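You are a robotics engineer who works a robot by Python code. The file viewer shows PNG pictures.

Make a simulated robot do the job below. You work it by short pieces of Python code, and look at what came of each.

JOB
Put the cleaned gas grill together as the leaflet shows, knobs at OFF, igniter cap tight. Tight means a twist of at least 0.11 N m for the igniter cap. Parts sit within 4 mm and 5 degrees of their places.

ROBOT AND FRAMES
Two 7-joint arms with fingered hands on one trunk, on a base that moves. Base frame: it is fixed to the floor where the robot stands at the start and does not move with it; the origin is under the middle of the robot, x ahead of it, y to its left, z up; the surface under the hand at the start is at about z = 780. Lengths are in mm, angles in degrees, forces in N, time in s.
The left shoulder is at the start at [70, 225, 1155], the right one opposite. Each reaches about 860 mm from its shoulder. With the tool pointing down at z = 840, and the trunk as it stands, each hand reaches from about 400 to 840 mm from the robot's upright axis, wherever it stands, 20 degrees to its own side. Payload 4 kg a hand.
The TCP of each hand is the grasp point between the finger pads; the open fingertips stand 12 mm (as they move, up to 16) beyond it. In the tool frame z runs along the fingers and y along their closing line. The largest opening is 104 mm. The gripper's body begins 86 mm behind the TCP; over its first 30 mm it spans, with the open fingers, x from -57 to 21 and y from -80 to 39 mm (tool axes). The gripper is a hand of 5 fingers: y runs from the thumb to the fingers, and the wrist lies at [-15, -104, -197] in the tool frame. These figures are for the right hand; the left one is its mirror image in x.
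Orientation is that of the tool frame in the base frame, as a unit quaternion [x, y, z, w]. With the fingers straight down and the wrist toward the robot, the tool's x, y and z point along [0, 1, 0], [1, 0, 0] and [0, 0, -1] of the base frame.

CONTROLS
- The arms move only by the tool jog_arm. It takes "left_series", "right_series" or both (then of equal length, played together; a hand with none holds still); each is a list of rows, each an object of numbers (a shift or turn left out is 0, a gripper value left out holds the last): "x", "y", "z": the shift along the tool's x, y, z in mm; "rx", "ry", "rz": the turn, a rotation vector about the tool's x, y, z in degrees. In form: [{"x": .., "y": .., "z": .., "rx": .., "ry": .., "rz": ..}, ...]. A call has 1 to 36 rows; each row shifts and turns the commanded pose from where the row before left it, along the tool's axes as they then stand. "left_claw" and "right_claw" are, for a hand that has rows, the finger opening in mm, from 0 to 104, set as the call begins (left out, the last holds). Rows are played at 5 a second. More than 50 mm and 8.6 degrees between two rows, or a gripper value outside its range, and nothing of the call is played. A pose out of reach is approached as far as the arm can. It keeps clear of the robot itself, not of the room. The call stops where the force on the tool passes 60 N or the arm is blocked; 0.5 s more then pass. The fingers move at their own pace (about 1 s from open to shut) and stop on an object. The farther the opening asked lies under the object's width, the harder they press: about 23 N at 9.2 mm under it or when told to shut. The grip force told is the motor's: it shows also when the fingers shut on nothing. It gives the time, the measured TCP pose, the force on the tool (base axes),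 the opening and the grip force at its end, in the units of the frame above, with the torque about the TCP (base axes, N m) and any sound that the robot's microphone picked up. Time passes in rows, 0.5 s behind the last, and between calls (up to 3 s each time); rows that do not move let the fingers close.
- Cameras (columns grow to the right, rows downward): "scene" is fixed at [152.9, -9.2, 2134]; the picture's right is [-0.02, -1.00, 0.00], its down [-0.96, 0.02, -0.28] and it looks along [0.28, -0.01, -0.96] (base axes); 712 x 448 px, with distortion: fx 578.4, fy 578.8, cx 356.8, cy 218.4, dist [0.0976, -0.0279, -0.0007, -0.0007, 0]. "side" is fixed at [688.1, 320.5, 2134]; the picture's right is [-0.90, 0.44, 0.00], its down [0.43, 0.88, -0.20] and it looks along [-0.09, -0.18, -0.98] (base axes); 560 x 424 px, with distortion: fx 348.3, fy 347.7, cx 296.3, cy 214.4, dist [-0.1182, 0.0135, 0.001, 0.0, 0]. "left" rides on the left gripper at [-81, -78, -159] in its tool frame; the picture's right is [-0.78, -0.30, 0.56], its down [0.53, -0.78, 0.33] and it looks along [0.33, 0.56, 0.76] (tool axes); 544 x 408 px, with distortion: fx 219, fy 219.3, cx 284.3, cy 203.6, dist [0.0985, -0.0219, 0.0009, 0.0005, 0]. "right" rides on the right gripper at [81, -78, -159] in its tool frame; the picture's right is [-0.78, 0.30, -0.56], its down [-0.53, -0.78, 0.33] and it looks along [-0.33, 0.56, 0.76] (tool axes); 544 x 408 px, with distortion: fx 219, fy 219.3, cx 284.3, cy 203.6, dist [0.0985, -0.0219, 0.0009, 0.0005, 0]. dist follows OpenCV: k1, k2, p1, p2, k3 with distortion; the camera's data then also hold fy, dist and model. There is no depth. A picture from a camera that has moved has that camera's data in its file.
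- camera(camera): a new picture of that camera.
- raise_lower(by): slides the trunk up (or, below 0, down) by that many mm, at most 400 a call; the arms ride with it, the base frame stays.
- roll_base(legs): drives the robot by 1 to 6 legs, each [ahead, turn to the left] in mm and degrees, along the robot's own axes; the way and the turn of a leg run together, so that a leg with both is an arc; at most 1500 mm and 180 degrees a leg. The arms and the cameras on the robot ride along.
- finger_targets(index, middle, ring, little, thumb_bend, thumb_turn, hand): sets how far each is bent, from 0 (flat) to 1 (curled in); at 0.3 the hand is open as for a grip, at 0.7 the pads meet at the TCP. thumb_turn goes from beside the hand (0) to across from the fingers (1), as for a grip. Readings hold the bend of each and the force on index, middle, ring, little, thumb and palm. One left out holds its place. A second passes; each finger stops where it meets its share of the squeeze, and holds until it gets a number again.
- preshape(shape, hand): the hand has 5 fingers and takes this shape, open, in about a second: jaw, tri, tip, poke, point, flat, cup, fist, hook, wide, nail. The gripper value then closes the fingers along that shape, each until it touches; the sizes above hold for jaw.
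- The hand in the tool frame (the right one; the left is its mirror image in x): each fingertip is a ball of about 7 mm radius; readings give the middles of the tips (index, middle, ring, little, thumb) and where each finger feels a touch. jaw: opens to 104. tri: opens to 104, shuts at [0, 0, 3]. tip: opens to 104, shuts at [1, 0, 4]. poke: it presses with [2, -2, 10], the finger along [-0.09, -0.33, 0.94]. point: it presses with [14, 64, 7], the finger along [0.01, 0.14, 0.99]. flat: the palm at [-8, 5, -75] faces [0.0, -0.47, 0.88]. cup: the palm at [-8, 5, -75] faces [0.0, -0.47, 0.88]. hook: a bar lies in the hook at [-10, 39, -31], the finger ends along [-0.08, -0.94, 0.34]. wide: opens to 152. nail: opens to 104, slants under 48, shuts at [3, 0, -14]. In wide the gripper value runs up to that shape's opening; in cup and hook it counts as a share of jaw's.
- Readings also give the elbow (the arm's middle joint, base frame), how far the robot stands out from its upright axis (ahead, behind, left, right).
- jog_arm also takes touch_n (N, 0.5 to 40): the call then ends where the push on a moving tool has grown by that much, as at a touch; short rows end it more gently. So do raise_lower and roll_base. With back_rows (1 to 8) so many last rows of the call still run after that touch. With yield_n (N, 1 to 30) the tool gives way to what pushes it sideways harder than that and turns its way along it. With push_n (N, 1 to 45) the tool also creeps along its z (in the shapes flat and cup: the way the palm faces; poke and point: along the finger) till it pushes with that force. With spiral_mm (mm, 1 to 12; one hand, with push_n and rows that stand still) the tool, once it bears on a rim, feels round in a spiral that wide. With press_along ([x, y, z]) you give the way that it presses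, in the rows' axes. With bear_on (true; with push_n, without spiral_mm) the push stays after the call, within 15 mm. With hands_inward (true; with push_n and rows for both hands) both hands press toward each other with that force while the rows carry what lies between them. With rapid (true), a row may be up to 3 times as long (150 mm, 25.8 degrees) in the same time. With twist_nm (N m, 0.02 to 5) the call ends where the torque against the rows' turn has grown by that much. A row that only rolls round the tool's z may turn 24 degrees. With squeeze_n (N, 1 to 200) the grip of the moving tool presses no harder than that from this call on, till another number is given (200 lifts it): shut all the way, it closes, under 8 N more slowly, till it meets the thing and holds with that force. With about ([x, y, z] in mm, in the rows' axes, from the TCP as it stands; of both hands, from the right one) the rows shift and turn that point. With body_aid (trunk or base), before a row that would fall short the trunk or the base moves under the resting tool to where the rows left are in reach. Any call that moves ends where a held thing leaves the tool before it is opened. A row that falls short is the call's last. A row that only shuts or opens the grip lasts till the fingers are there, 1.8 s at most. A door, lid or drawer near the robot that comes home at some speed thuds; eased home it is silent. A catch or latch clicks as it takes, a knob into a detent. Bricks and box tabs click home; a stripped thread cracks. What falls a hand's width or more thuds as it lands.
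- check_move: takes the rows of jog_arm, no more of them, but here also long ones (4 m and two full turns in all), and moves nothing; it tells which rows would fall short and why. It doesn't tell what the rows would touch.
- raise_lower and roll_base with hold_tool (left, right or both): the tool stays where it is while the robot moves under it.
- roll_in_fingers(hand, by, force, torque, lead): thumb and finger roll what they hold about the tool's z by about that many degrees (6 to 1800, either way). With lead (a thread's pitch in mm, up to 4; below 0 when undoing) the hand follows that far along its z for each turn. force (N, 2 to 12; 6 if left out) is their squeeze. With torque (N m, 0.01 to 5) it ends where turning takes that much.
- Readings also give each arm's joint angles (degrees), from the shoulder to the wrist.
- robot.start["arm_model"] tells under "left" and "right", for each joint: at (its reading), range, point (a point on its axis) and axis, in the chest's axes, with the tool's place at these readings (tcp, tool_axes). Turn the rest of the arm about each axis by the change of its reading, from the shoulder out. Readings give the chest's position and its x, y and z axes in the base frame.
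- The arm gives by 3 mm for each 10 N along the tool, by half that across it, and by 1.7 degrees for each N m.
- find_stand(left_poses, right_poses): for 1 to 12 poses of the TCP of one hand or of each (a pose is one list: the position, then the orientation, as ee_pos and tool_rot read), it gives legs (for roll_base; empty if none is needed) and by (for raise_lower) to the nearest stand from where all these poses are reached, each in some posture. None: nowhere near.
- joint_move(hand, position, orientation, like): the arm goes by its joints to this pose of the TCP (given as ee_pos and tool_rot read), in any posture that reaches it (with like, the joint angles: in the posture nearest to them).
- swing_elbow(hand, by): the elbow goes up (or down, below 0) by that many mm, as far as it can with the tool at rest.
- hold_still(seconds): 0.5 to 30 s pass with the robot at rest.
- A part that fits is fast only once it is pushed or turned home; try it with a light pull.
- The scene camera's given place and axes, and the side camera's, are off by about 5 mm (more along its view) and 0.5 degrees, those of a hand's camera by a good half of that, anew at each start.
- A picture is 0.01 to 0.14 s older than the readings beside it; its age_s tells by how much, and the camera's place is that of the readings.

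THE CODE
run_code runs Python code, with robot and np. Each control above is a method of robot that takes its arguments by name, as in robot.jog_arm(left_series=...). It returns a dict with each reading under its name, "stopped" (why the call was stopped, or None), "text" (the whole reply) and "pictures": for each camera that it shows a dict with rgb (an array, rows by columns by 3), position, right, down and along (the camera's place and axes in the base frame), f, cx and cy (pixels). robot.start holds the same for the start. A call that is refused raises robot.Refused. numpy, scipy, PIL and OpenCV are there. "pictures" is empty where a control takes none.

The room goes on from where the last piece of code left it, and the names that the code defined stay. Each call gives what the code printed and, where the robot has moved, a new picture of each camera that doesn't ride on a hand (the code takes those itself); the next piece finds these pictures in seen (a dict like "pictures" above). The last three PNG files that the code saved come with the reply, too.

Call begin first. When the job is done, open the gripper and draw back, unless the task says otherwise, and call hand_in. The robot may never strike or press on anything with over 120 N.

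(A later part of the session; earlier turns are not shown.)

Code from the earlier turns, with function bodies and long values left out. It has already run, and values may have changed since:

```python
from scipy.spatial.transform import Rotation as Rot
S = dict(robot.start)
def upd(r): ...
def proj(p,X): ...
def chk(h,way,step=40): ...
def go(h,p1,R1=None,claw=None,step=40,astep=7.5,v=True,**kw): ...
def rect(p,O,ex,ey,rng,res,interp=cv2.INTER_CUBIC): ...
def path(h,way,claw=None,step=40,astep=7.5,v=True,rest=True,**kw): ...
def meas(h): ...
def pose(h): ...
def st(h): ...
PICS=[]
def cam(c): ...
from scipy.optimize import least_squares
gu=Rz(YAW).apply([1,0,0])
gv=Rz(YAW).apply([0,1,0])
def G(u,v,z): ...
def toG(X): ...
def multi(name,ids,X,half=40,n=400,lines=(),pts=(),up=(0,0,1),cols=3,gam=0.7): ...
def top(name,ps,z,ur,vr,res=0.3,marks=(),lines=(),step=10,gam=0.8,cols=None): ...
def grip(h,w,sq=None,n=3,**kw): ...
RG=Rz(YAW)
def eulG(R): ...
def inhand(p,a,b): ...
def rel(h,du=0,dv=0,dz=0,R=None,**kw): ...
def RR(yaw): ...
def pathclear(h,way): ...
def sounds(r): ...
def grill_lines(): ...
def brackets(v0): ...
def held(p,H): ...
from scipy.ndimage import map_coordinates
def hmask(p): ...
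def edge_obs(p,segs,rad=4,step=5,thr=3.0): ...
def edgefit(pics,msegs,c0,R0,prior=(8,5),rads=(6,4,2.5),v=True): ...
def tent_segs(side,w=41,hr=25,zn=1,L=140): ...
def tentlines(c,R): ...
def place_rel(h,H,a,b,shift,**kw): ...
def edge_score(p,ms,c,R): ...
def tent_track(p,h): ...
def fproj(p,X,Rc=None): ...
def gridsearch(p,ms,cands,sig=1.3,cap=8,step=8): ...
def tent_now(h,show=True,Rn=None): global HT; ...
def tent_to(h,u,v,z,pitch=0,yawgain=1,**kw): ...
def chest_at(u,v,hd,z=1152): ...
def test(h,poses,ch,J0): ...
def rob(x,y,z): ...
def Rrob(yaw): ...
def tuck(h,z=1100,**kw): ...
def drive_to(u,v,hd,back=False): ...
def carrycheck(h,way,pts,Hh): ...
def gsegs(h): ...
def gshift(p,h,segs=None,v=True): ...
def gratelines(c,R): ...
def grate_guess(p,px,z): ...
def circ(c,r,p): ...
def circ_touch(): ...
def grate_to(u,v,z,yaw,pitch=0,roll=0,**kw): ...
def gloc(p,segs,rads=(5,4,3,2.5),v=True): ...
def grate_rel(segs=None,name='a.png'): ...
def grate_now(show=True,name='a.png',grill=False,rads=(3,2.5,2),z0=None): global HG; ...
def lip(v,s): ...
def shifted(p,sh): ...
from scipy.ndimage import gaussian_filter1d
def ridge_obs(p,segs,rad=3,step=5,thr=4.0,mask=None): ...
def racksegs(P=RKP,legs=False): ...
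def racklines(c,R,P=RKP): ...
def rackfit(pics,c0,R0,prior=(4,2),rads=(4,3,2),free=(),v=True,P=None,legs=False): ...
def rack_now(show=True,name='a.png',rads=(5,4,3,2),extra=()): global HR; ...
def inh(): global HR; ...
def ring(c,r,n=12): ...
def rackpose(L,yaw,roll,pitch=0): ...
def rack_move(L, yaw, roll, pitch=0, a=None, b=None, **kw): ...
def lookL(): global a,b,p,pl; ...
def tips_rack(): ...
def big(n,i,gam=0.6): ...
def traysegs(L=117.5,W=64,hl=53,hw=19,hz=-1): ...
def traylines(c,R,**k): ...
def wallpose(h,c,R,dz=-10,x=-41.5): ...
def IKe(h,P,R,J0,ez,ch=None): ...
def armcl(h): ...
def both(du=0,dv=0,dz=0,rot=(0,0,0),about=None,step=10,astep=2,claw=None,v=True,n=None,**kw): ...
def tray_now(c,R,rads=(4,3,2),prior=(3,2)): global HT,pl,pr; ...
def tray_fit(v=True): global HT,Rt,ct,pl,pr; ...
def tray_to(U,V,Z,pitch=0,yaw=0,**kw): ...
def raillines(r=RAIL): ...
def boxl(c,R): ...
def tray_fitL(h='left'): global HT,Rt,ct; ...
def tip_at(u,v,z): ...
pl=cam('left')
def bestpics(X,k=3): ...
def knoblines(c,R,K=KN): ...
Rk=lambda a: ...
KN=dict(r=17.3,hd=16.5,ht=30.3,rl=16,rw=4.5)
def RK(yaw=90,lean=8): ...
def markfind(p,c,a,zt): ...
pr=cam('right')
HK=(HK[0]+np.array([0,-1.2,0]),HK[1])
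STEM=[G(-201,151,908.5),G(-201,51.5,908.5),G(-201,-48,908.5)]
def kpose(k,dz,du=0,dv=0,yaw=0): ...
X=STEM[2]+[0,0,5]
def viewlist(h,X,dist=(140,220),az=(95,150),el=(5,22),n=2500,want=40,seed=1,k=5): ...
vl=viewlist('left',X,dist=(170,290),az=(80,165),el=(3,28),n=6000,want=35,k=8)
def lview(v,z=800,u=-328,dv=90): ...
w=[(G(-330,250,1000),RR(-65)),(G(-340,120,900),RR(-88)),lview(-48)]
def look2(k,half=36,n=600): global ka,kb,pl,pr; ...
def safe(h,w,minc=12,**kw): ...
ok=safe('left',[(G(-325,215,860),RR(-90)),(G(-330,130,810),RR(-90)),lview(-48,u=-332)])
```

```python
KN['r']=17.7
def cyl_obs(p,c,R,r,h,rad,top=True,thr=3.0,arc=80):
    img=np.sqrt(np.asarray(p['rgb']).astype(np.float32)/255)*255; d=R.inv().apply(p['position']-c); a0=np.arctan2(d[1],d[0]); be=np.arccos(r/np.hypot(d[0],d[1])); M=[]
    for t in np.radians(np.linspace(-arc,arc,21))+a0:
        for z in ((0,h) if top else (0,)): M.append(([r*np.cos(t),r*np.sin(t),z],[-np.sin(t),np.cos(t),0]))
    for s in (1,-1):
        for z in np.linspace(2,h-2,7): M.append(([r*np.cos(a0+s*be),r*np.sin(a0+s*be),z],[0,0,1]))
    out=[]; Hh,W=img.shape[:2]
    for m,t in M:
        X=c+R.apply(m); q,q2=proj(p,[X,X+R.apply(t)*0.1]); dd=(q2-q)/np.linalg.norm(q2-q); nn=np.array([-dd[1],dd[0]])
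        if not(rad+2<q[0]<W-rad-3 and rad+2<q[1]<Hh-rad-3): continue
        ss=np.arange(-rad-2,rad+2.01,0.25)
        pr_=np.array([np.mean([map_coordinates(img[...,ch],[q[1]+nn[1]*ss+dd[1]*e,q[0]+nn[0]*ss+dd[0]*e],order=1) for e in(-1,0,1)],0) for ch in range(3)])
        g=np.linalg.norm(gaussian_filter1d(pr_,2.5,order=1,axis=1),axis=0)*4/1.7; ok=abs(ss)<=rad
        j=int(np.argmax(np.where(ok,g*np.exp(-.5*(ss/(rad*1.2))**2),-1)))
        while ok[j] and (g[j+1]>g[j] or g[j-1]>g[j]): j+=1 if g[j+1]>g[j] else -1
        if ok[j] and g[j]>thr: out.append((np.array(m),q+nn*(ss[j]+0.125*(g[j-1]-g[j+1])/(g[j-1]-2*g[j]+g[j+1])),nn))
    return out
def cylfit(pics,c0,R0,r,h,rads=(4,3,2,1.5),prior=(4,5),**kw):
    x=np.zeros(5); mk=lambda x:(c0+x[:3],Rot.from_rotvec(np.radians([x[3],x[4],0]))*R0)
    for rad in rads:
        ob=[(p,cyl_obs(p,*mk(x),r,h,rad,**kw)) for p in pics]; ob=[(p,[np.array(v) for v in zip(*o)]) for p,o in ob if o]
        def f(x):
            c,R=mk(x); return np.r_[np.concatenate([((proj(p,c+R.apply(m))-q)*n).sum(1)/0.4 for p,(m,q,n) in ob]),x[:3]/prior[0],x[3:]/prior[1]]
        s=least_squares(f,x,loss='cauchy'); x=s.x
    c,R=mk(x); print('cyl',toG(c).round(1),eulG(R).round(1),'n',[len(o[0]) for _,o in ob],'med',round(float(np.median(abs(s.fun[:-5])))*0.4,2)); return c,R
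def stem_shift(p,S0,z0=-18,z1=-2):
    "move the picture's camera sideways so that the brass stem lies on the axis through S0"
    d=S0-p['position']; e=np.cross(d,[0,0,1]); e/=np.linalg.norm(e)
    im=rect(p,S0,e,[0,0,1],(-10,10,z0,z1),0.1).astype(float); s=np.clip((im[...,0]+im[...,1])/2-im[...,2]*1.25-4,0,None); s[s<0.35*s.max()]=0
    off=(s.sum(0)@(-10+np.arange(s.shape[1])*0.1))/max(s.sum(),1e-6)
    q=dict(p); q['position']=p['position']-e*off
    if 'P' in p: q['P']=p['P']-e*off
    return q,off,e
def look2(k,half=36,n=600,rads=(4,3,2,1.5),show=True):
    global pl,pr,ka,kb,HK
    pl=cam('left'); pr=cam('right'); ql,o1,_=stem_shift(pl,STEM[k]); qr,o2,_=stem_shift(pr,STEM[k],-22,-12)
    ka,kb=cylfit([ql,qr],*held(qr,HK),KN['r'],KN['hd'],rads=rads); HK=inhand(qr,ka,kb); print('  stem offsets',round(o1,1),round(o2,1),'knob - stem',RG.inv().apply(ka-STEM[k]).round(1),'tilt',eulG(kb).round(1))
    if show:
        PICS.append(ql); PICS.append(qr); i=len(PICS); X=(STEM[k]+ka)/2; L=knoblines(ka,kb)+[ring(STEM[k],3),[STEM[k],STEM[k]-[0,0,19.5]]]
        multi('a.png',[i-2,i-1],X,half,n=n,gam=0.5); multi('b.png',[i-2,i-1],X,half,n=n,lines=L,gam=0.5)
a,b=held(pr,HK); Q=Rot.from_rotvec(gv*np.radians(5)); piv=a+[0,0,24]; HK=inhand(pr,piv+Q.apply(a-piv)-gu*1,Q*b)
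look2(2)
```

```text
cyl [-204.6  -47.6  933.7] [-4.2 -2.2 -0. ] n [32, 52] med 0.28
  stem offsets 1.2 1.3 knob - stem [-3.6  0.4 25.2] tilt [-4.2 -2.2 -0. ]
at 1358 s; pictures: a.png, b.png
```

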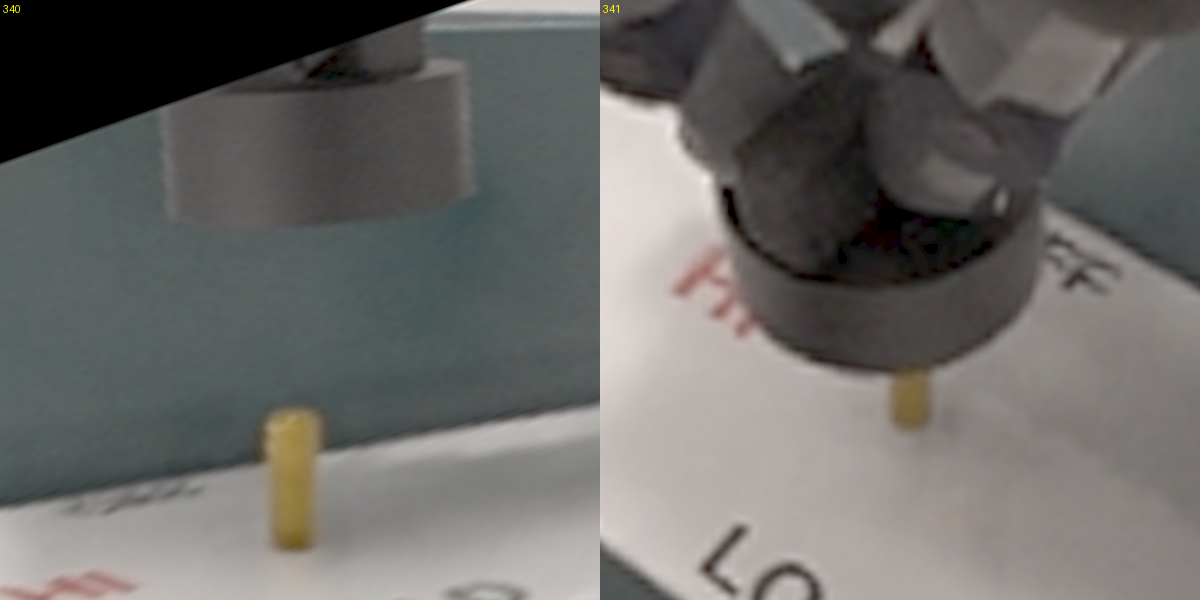

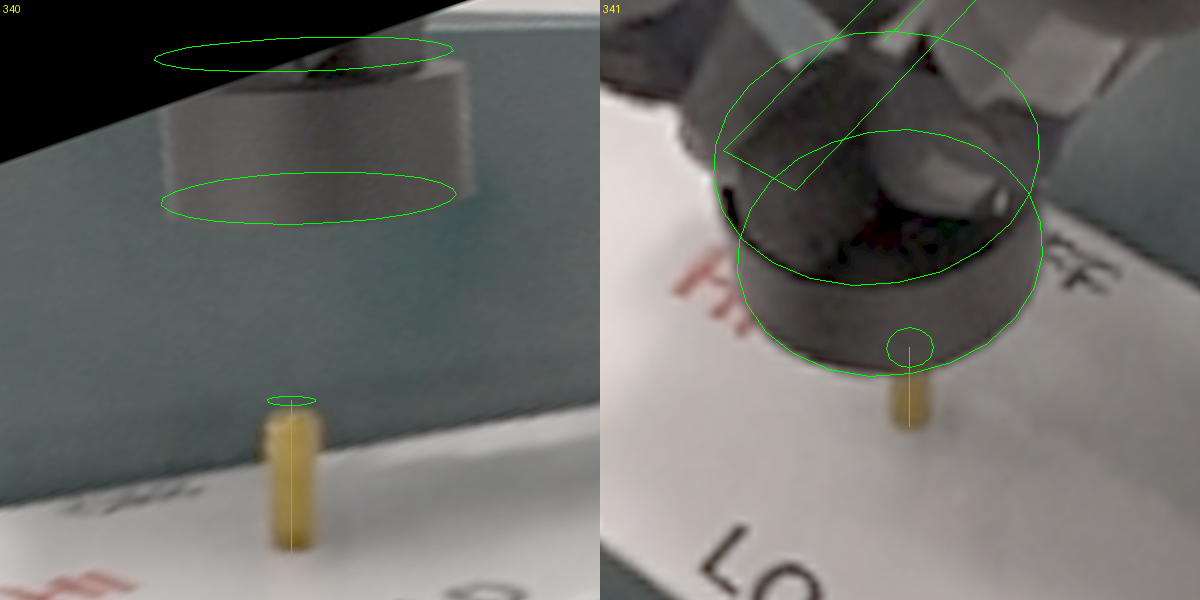

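```python
def cylfit(pics,c0,R0,r,h,rads=(4,3,2,1.5),prior=(4,5),**kw):
    n=len(pics); x=np.zeros(5+2*n); mk=lambda x:(c0+x[:3],Rot.from_rotvec(np.radians([x[3],x[4],0]))*R0); sd=np.r_[[0.3]+[3]*(n-1),[0.5]*n]
    for rad in rads:
        c,R=mk(x); ob=[(i,p,cyl_obs(p,c+[0,0,x[5+i]],R,r+x[5+n+i],h,rad,**kw)) for i,p in enumerate(pics)]; ob=[(i,p,[np.array(v) for v in zip(*o)]) for i,p,o in ob if o]
        def f(x):
            c,R=mk(x); out=[]
            for i,p,(m,q,nn) in ob:
                m=m.copy(); m[:,:2]*=((r+x[5+n+i])/np.hypot(m[:,0],m[:,1]))[:,None]; out.append(((proj(p,c+[0,0,x[5+i]]+R.apply(m))-q)*nn).sum(1)/0.4)
            return np.r_[np.concatenate(out),x[:3]/prior[0],x[3:5]/prior[1],x[5:]/sd]
        s=least_squares(f,x,loss='cauchy'); x=s.x
    c,R=mk(x); print('cyl',toG(c).round(1),eulG(R).round(1),'n',[len(o[0]) for *_,o in ob],'med',round(float(np.median(abs(s.fun[:-len(x)])))*0.4,2),'nuis',x[5:].round(1)); return c,R
a,b=held(pr,HK); HK=inhand(pr,a+[0,0,-1.5]-gu*1.2-gv*0.7,Rot.from_rotvec(gv*np.radians(4))*b)
look2(2,rads=(3,2,1.5,1.5))
```

```text
cyl [-205.1  -47.7  933.3] [-4.1 -0.8 -0. ] n [33, 53] med 0.21 nuis [ 0.  -0.1 -0.2 -0.3]
  stem offsets 1.2 1.3 knob - stem [-4.1  0.3 24.8] tilt [-4.1 -0.8 -0. ]
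at 1358 s; pictures: a.png, b.png
```

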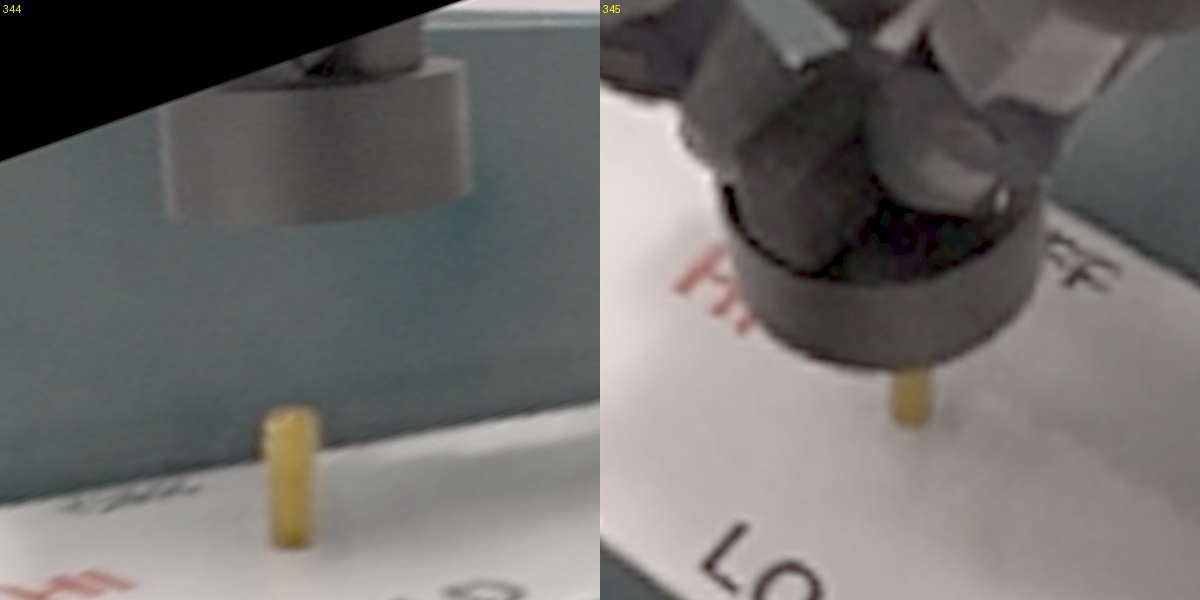

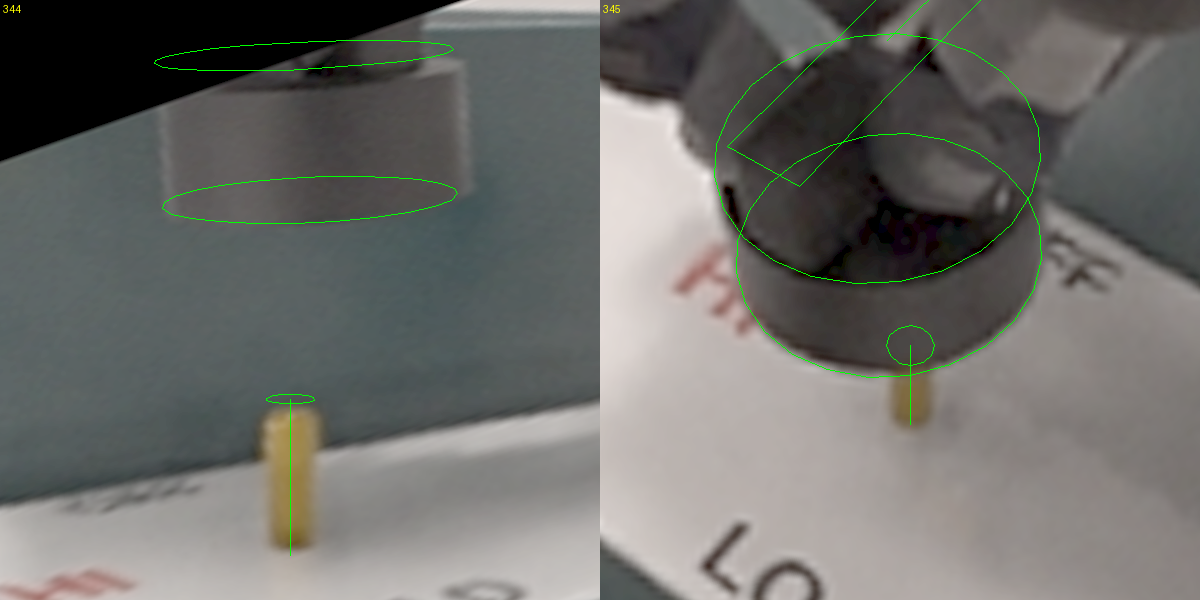

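```python
KN.update(r=18,hd=14.2)
a,b=held(pr,HK); HK=inhand(pr,a-gu*0.5-gv*0.5,b)
look2(2,rads=(3,2,1.5,1.5))
```

```text
cyl [-205.4  -47.7  933.4] [-4.7  1.3 -0. ] n [38, 56] med 0.21 nuis [-0.   0.5 -0.5 -0.6]
  stem offsets 1.2 1.3 knob - stem [-4.4  0.3 24.9] tilt [-4.7  1.3 -0. ]
at 1358 s; pictures: a.png, b.png
```

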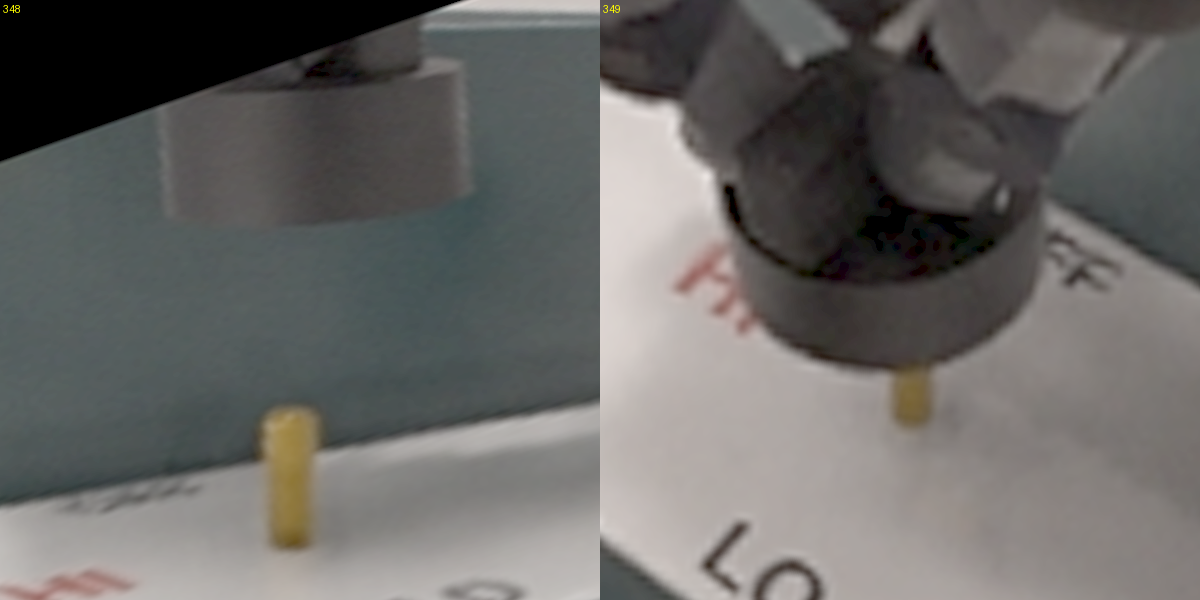

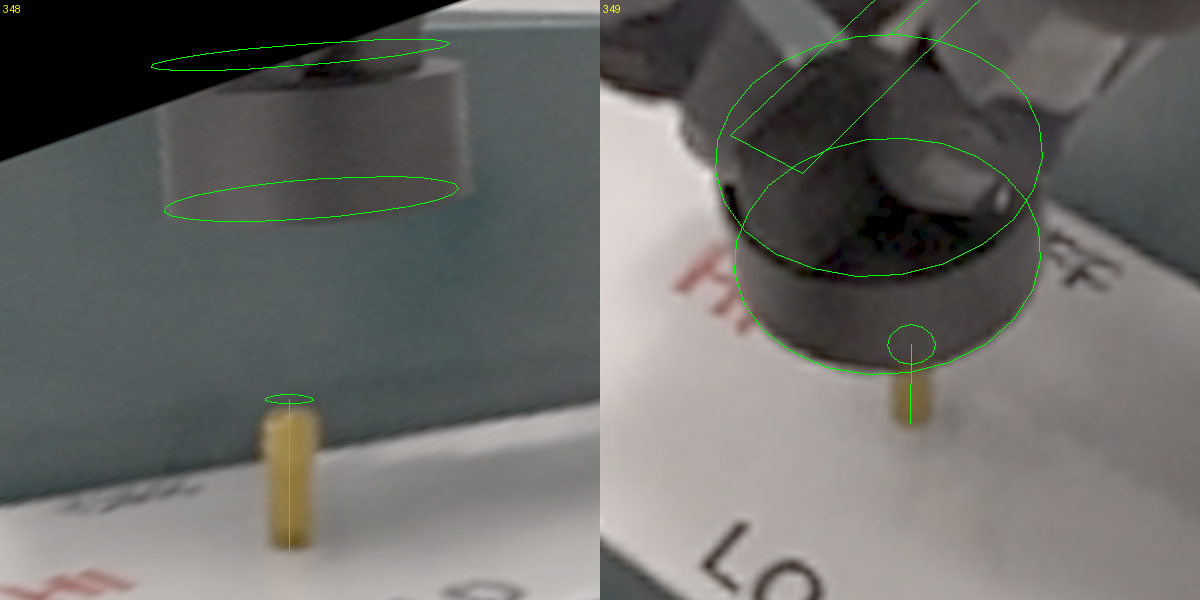

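```python
knoblines.__defaults__=(KN,); KN.update(r=17.6,hd=14.3)
def kmove(k,dz,yaw=0,**kw):
    P,Rt_=pose('right'); Rn=Rk(yaw); dR=Rn*kb.inv(); c=STEM[k]+[0,0,dz]
    return go('right',c+dR.apply(P-ka),dR*Rt_,**{**dict(step=3,astep=1.2),**kw})
kmove(2,4.5); look2(2,half=30,rads=(3,2,1.5,1.5)); print(S['right_touch'])
```

```text
right t=1360.5 est=[234.87 -19.41 941.4 ] d=[ 0.03 -0.09  0.5 ] q=[0.07, 0.994, 0.036, 0.082] F=[0.8, 0.3, 0.0] T=[0.0, -0.01, 0.0] gap=3.6 gf=22.9 ff=[10.7, 8.9, 0.1, 0.1, 19.6, 0.0] elb=[32.1, -397.6, 1158.2] J=[90.6, 49.9, -95.9, 118.4, 98.7, -43.5, -29.8]
cyl [-199.   -50.5  914.1] [-0.9  0.3  0. ] n [46, 52] med 0.18 nuis [-0.   0.6  0.8 -0.1]
  stem offsets 1.2 -0.3 knob - stem [ 2.  -2.5  5.6] tilt [-0.9  0.3  0. ]
[[10.3, 5.7, 4.1], [-11.5, 4.6, 3.1], None, None, [1.2, -4.6, 3.4]]
at 1361 s; pictures: scene, side, a.png, b.png
```

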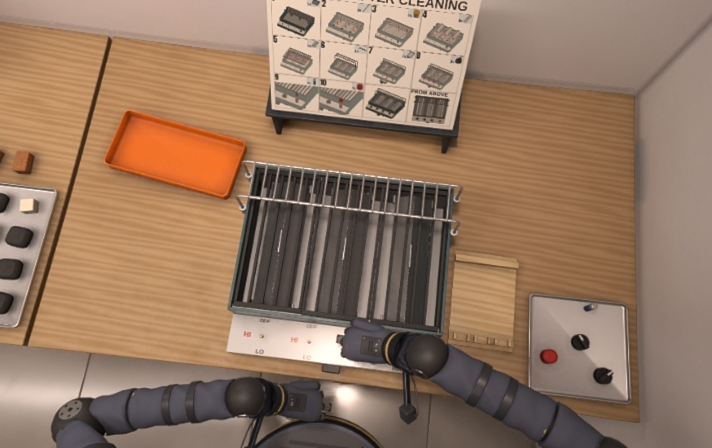

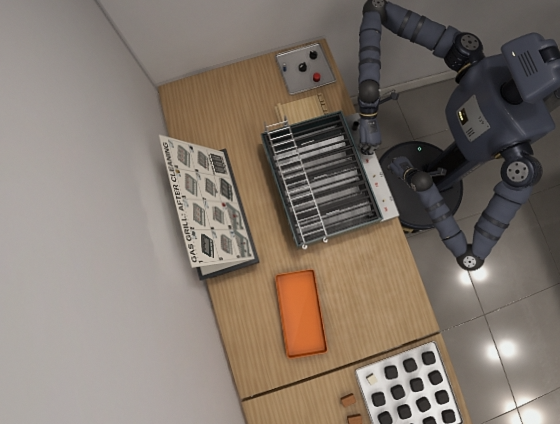

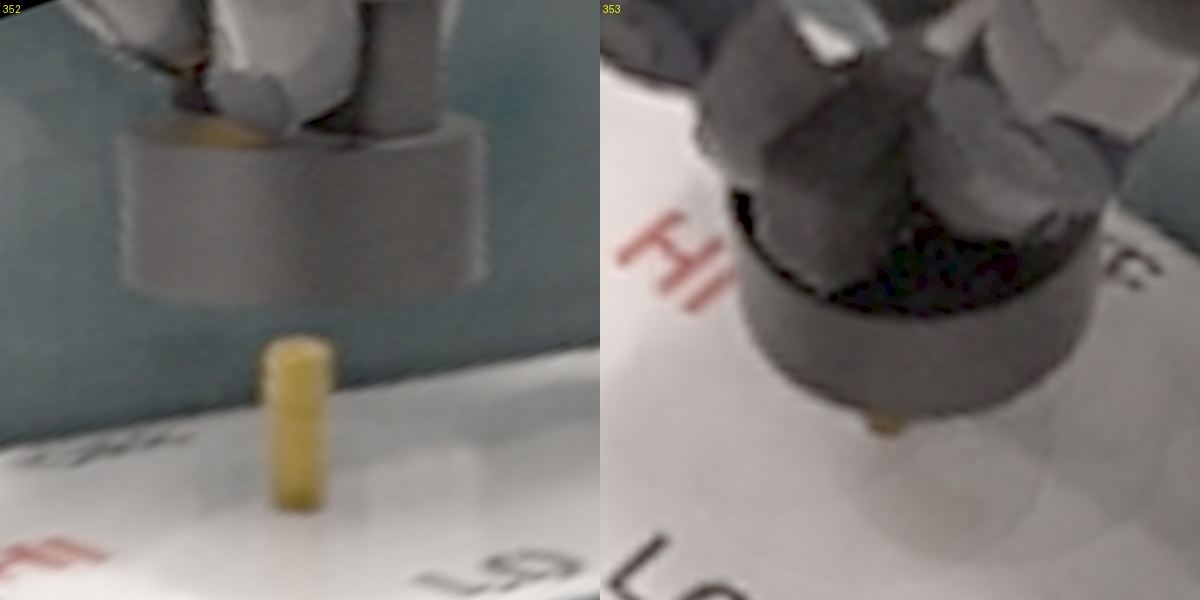

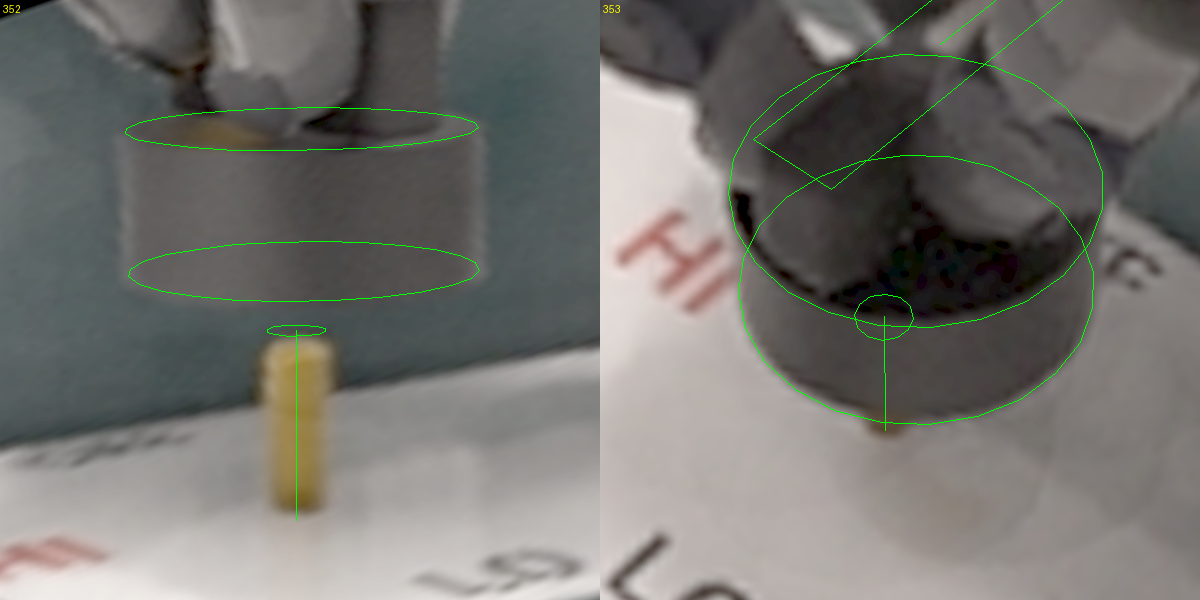

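```python
def kalign(k,dz=5,tol=0.7,n=5):
    for it in range(n):
        e=RG.inv().apply(ka-STEM[k]); t=eulG(kb)
        if it and np.hypot(e[0],e[1])<tol and np.hypot(t[0],t[1])<2.5: return True
        if np.hypot(t[0],t[1])<1.5: go('right',pose('right')[0]+STEM[k]+[0,0,dz]-ka,step=3,v=False)
        else: kmove(k,dz,v=False)
        look2(k,rads=(3,2,1.5,1.5),show=False)
    e=RG.inv().apply(ka-STEM[k]); return np.hypot(e[0],e[1])<tol
if kalign(2,dz=6):
    z0=pose('right')[0][2]-(ka[2]-STEM[2][2]); r=rel('right',0,0,-24,step=2,touch_n=3); print(sounds(r),'depth',z0-pose('right')[0][2])
pl=cam('left'); pr=cam('right'); multi('a.png',[pl['id'],pr['id']],STEM[2],32,n=600,gam=0.5)
```

```text
cyl [-200.7  -48.6  914.5] [-2.   1.3  0.1] n [46, 53] med 0.16 nuis [-0.   1.   0.7 -0.2]
  stem offsets 1.2 0.5 knob - stem [ 0.3 -0.6  6. ] tilt [-2.   1.3  0.1]
STOPPED stopped in row 12 (right hand): the force on the tool changed by as much as was asked; the commanded pose now lies on the row's line, as far along as the tool got
right t=1365.6 est=[233.23 -17.26 921.4 ] d=[-0.73 -0.24  0.  ] q=[0.069, 0.994, 0.035, 0.083] F=[-1.4, 1.8, 2.3] T=[-0.02, 0.01, 0.01] gap=3.9 gf=23.4 ff=[11.8, 11.0, 0.0, 0.1, 20.4, 0.1] elb=[32.2, -391.9, 1152.7] J=[88.4, 49.4, -98.0, 118.3, 95.5, -40.7, -29.6]
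   err [ 0.    0.   -3.69]
['heard: snap', "stopped in row 12 (right hand): the force on the tool changed by as much as was asked; the commanded pose now lies on the row's line, as far along as the tool got"] depth 14.309114326433814
at 1366 s; pictures: scene, side, a.png
```

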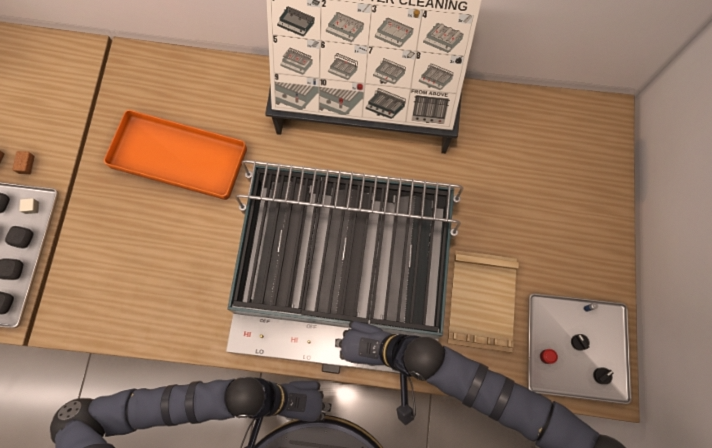

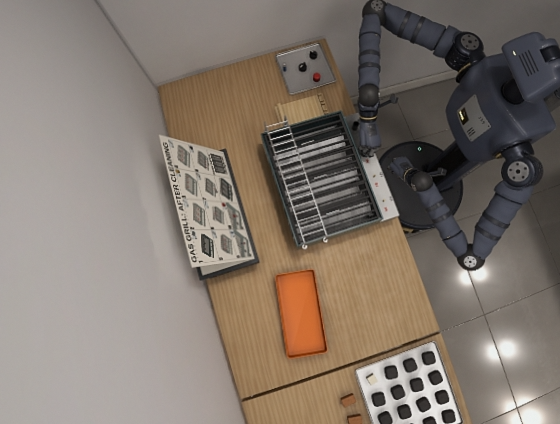

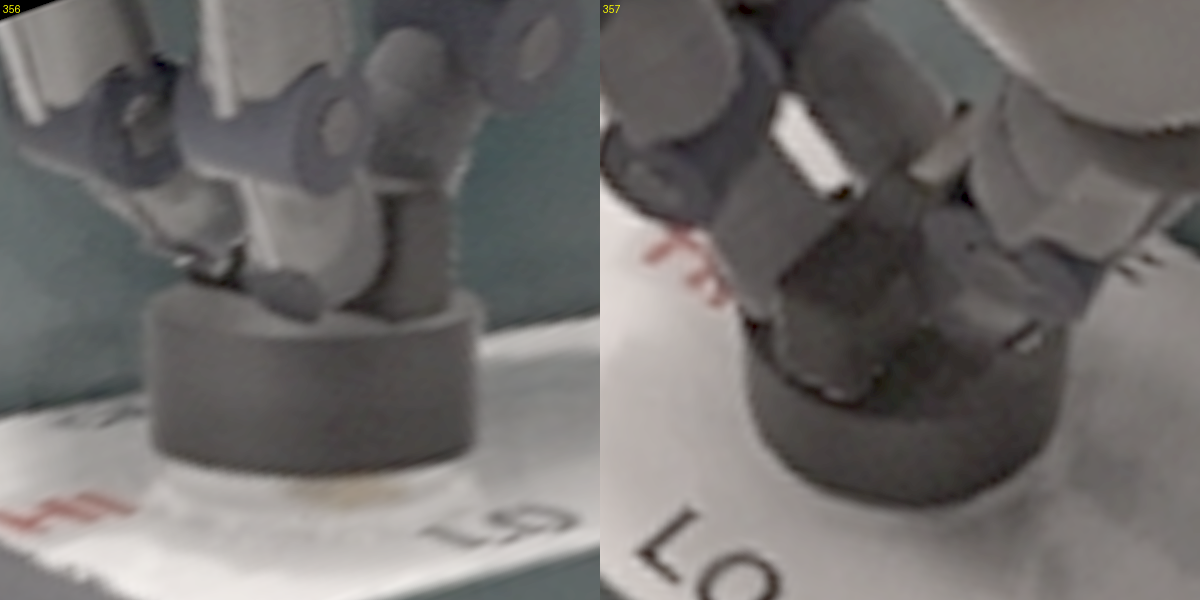

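```python
r=rel('right',0,0,5,step=1,touch_n=4); print(sounds(r))
grip('right',26,200,3); rel('right',0,0,30,step=6); go('right',G(-190,-5,975),RR(60),step=15,astep=6); pr=cam('right'); pl=cam('left'); ps=cam('scene')
print(toG(markfind(pr,STEM[2],0,923.7)[0]),markfind(pr,STEM[2],0,923.7)[1:])
top('a.png',[pr],923.7,(-240,-160),(-90,-10),res=0.12,lines=[[(-225,-48),(-175,-48)]],gam=0.5); multi('b.png',[pl['id']],STEM[2],32,n=600,gam=0.5,lines=knoblines(STEM[2]-[0,0,14.3],RG))
```

```text
STOPPED stopped in row 4 (right hand): the force on the tool changed by as much as was asked; the commanded pose now lies on the row's line, as far along as the tool got
right t=1367.4 est=[233.23 -17.26 921.4 ] d=[ 1.07 -0.64  0.  ] q=[0.071, 0.993, 0.035, 0.085] F=[1.5, 3.3, 0.4] T=[-0.01, -0.02, -0.08] gap=3.5 gf=22.8 ff=[15.3, 10.0, 0.0, 0.0, 22.5, 0.0] elb=[32.2, -391.9, 1152.7] J=[88.4, 49.4, -97.8, 118.2, 95.3, -40.8, -29.4]
   err [0. 0. 5.]
["stopped in row 4 (right hand): the force on the tool changed by as much as was asked; the commanded pose now lies on the row's line, as far along as the tool got"]
right t=1369.8 est=[233.32 -17.76 921.04] d=[ 0.18 -0.94 -0.14] q=[0.07, 0.993, 0.036, 0.083] F=[-0.9, 0.4, 0.3] T=[0.04, 0.0, -0.03] gap=25.6 gf=0.0 ff=[0.1, 0.1, 0.1, 0.0, 0.0, 0.0] elb=[32.2, -391.9, 1152.7] J=[88.4, 49.5, -97.8, 118.3, 95.6, -40.9, -29.6]
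   tips [[9.2, 20.8, 4.0], [-9.2, 19.8, 3.9], [-25.3, -6.6, -55.0], [-36.8, -8.6, -61.6], [-0.5, -20.9, 2.7]]
right t=1371.6 est=[233.28 -18.02 951.25] d=[-0.08 -0.58  0.25] q=[0.07, 0.994, 0.035, 0.082] F=[0.6, 1.1, 0.3] T=[-0.02, 0.03, 0.01] gap=25.6 gf=0.1 ff=[0.0, 0.0, 0.1, 0.0, 0.0, 0.1] elb=[33.4, -392.8, 1163.5] J=[91.0, 49.8, -95.2, 118.8, 98.8, -44.2, -29.0]
right t=1373.7 est=[249.97  24.16 975.68] d=[-0.07  0.14  0.82] q=[0.326, 0.945, 0.002, 0.001] F=[0.0, 0.4, 0.0] T=[-0.02, -0.01, 0.03] gap=25.6 gf=0.0 ff=[0.0, 0.1, 0.1, 0.0, 0.0, 0.1] elb=[77.7, -353.8, 1202.4] J=[99.7, 38.7, -98.0, 118.7, 80.8, -50.1, 24.9]
[-199.9   -47.97  923.7 ] (np.float64(5.69716743544916), np.float64(3.1898550724637693))
at 1374 s; pictures: scene, side, a.png, b.png
```

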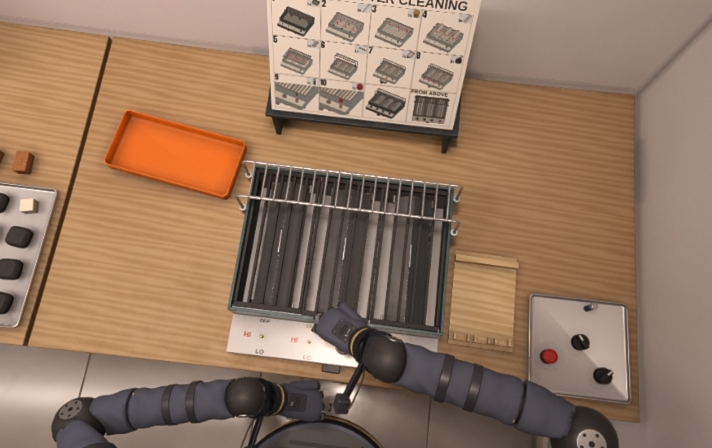

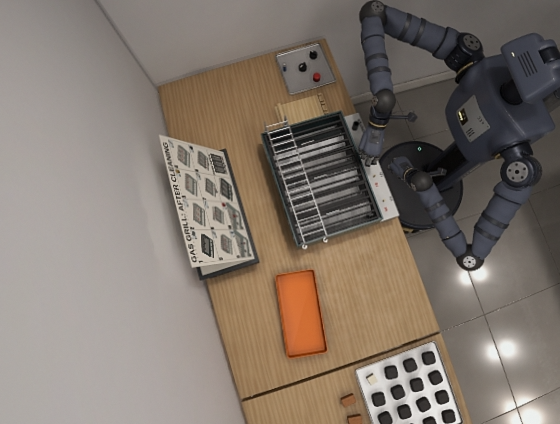

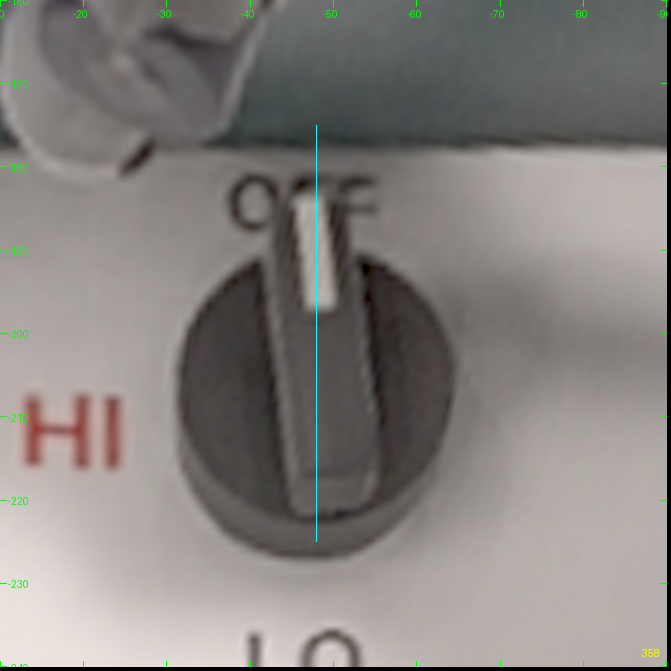

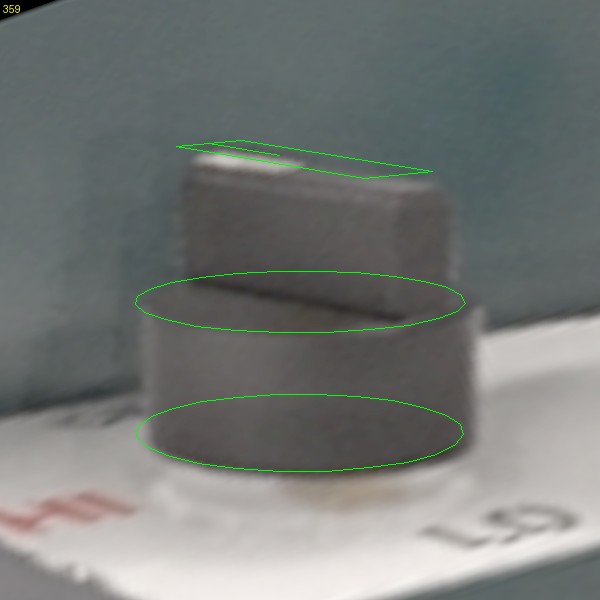

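```python
def kgrip(k,ang,dz=0):
    P=STEM[k]+[0,0,13.5+dz]-gu*0.3
    go('right',P+[0,0,22],RK(90+ang),step=15,astep=6,claw=24,v=False); go('right',P,RK(90+ang),step=4,touch_n=3,v=False); grip('right',0,200,4); print(S['right_touch'])
def kturn(k,by,step=1.0,**kw):
    P,R=pose('right'); c=np.array([STEM[k][0],STEM[k][1],P[2]]); n=int(np.ceil(abs(by)/step)); way=[]
    for i in range(1,n+1): Q=Rot.from_euler('z',by*i/n,degrees=True); way.append((c+Q.apply(P-c),Q*R))
    R0_=meas('right')[1]; r=path('right',way,**kw); print('turned',np.degrees((meas('right')[1]*R0_.inv()).as_rotvec()).round(1),sounds(r)); return r
def kview(k,name='a.png'):
    global pr
    go('right',STEM[k]+gu*11+gv*43+[0,0,67],RR(60),step=15,astep=6,v=False); pr=cam('right'); c_,a_,w_=markfind(pr,STEM[k],0,922.7); v_=toG(STEM[k])[1]
    print('mark',toG(c_).round(1),round(a_,1),round(w_,1)); top(name,[pr],922.7,(-240,-160),(v_-40,v_+40),res=0.12,lines=[[(-225,toG(c_)[1]),(-175,toG(c_)[1])]],gam=0.5)
kgrip(2,5); r=kturn(2,-6,twist_nm=0.07)
grip('right',26,200,3); rel('right',0,0,30,step=6,v=False); kview(2)
```

```text
right t=1380.4 est=[232.   -16.9  921.76] d=[-0.5   0.7  -0.16] q=[0.024, 0.997, 0.0, 0.07] F=[-1.2, 2.2, -0.5] T=[0.0, 0.04, -0.02] gap=3.4 gf=23.1 ff=[18.4, 13.9, 0.1, 0.0, 22.5, 0.1] elb=[49.3, -381.8, 1157.3] J=[89.2, 46.2, -96.7, 115.9, 98.8, -47.4, -33.7]
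   tips [[3.8, 7.0, 4.3], [-7.4, 8.1, 2.6], [-23.6, -6.5, -65.8], [-36.5, -5.4, -70.2], [-0.7, -11.9, 3.0]]
[[2.6, 6.0, 3.9], [-4.7, 5.8, 2.0], None, None, [0.1, -6.7, 3.1]]
right t=1382.5 est=[232.01 -16.78 921.76] d=[ 0.09  0.88 -0.46] q=[0.077, 0.995, -0.003, 0.071] F=[-1.8, 1.1, 0.0] T=[0.05, -0.04, 0.06] gap=1.8 gf=23.0 ff=[8.1, 12.6, 0.0, 0.0, 19.7, 0.1] elb=[43.8, -383.5, 1155.2] J=[90.0, 46.7, -97.7, 118.1, 92.7, -45.6, -23.4]
turned [ 0.1 -0.1 -6.1] []
right t=1384.9 est=[232.16 -16.83 921.92] d=[ 0.44 -0.17  0.48] q=[0.077, 0.995, -0.003, 0.071] F=[-0.2, 0.5, -0.9] T=[0.01, 0.0, -0.02] gap=25.0 gf=0.1 ff=[0.0, 0.0, 0.0, 0.0, 0.0, 0.0] elb=[43.8, -383.5, 1155.2] J=[90.0, 46.7, -97.7, 118.0, 92.7, -45.7, -23.4]
   tips [[8.7, 19.8, 3.3], [-9.3, 20.6, 4.1], [-25.1, -6.9, -55.0], [-35.5, -7.9, -62.3], [0.0, -21.3, 3.1]]
mark [-198.8  -47.   922.7] 7.3 3.1
at 1389 s; pictures: scene, side, a.png
```

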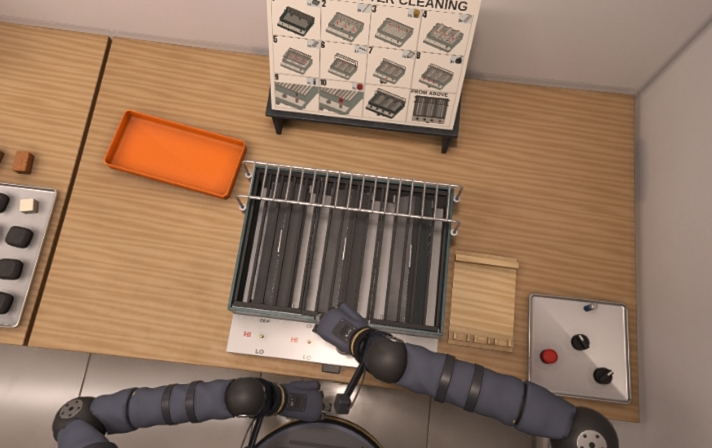

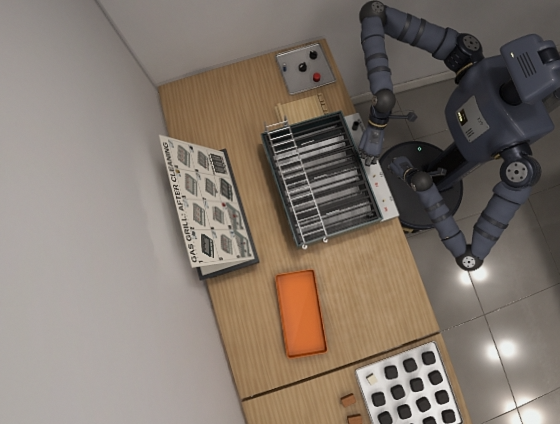

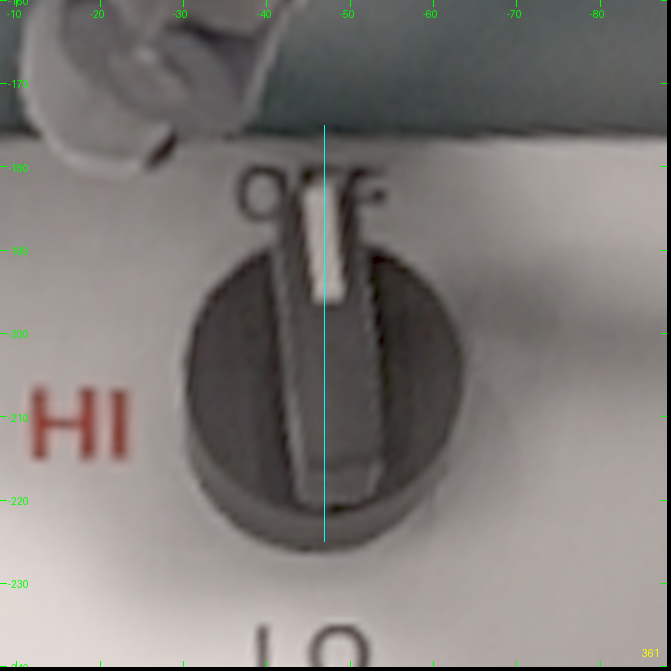

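```python
kgrip(2,5); ids=[cam('left')['id']]; T0=S['right_wrist_torque'][2]
for i in range(6):
    r=kturn(2,-3,twist_nm=0.1,v=False); upd(robot.hold_still(seconds=0.6)); print('   T',S['right_wrist_torque'],S['right_finger forces'],S['right_fingertips'][:2]); ids.append(cam('left')['id'])
    if r['stopped'] or S['right_wrist_torque'][2]>0.13: break
multi('b.png',ids,STEM[2]+[0,0,3],26,n=400,gam=0.5,cols=3)
grip('right',30,200,3); rel('right',0,0,30,step=6,v=False); kview(2)
```

```text
right t=1395.8 est=[232.9  -16.81 922.24] d=[-0.6   0.31 -0.04] q=[0.025, 0.997, -0.002, 0.067] F=[-1.6, 0.7, 0.2] T=[0.07, 0.05, 0.04] gap=2.7 gf=23.2 ff=[13.1, 10.3, 0.0, 0.1, 22.0, 0.0] elb=[53.1, -381.1, 1154.1] J=[89.2, 45.7, -96.5, 115.4, 99.0, -47.9, -33.5]
   tips [[7.5, 7.0, 5.0], [-10.6, 7.0, 3.2], [-24.6, -5.0, -64.9], [-36.9, -5.4, -70.5], [-0.7, -11.7, 2.6]]
[[9.3, 2.2, 5.2], [-10.5, 3.4, 3.4], None, None, [-1.0, -6.9, 2.9]]
turned [ 0.1 -0.4 -2.9] []
   T [0.03, 0.04, 0.07] [11.8, 11.4, 0.0, 0.0, 21.3, 0.0] [[7.5, 7.0, 5.0], [-10.6, 7.0, 3.2]]
turned [-0.1  0.1 -3. ] []
   T [0.03, 0.03, 0.07] [12.6, 11.5, 0.0, 0.1, 21.6, 0.0] [[8.5, 5.9, 4.8], [-10.6, 7.0, 3.2]]
turned [-0.3  0.1 -2.9] []
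   T [0.03, 0.0, 0.0] [13.7, 10.6, 0.0, 0.0, 20.9, 0.0] [[9.8, 5.4, 3.4], [-6.6, 8.5, 3.9]]
STOPPED stopped in row 3 (right hand): the torque grew by the amount asked; the commanded pose is now the measured one
turned [ 0.4 -0.3 -2.5] ['stopped in row 3 (right hand): the torque grew by the amount asked; the commanded pose is now the measured one']
   T [0.03, -0.03, 0.06] [13.4, 10.5, 0.0, 0.0, 24.2, 0.0] [[10.5, 5.8, 4.4], [-7.2, 8.4, 4.1]]
right t=1406.5 est=[232.99 -14.96 921.99] d=[-0.49 -0.44 -0.49] q=[0.124, 0.99, -0.009, 0.07] F=[0.2, -0.3, 0.0] T=[0.03, 0.01, 0.01] gap=29.4 gf=0.0 ff=[0.0, 0.0, 0.0, 0.0, 0.1, 0.0] elb=[45.6, -384.6, 1163.2] J=[93.6, 46.4, -100.5, 120.0, 88.2, -44.2, -13.2]
   tips [[9.3, 22.4, 3.8], [-8.2, 22.0, 4.5], [-25.4, -6.5, -55.4], [-36.7, -8.9, -62.9], [-0.6, -22.5, 2.7]]
mark [-198.5  -47.5  922.7] 4.6 3.0
at 1410 s; pictures: scene, side, b.png, a.png
```

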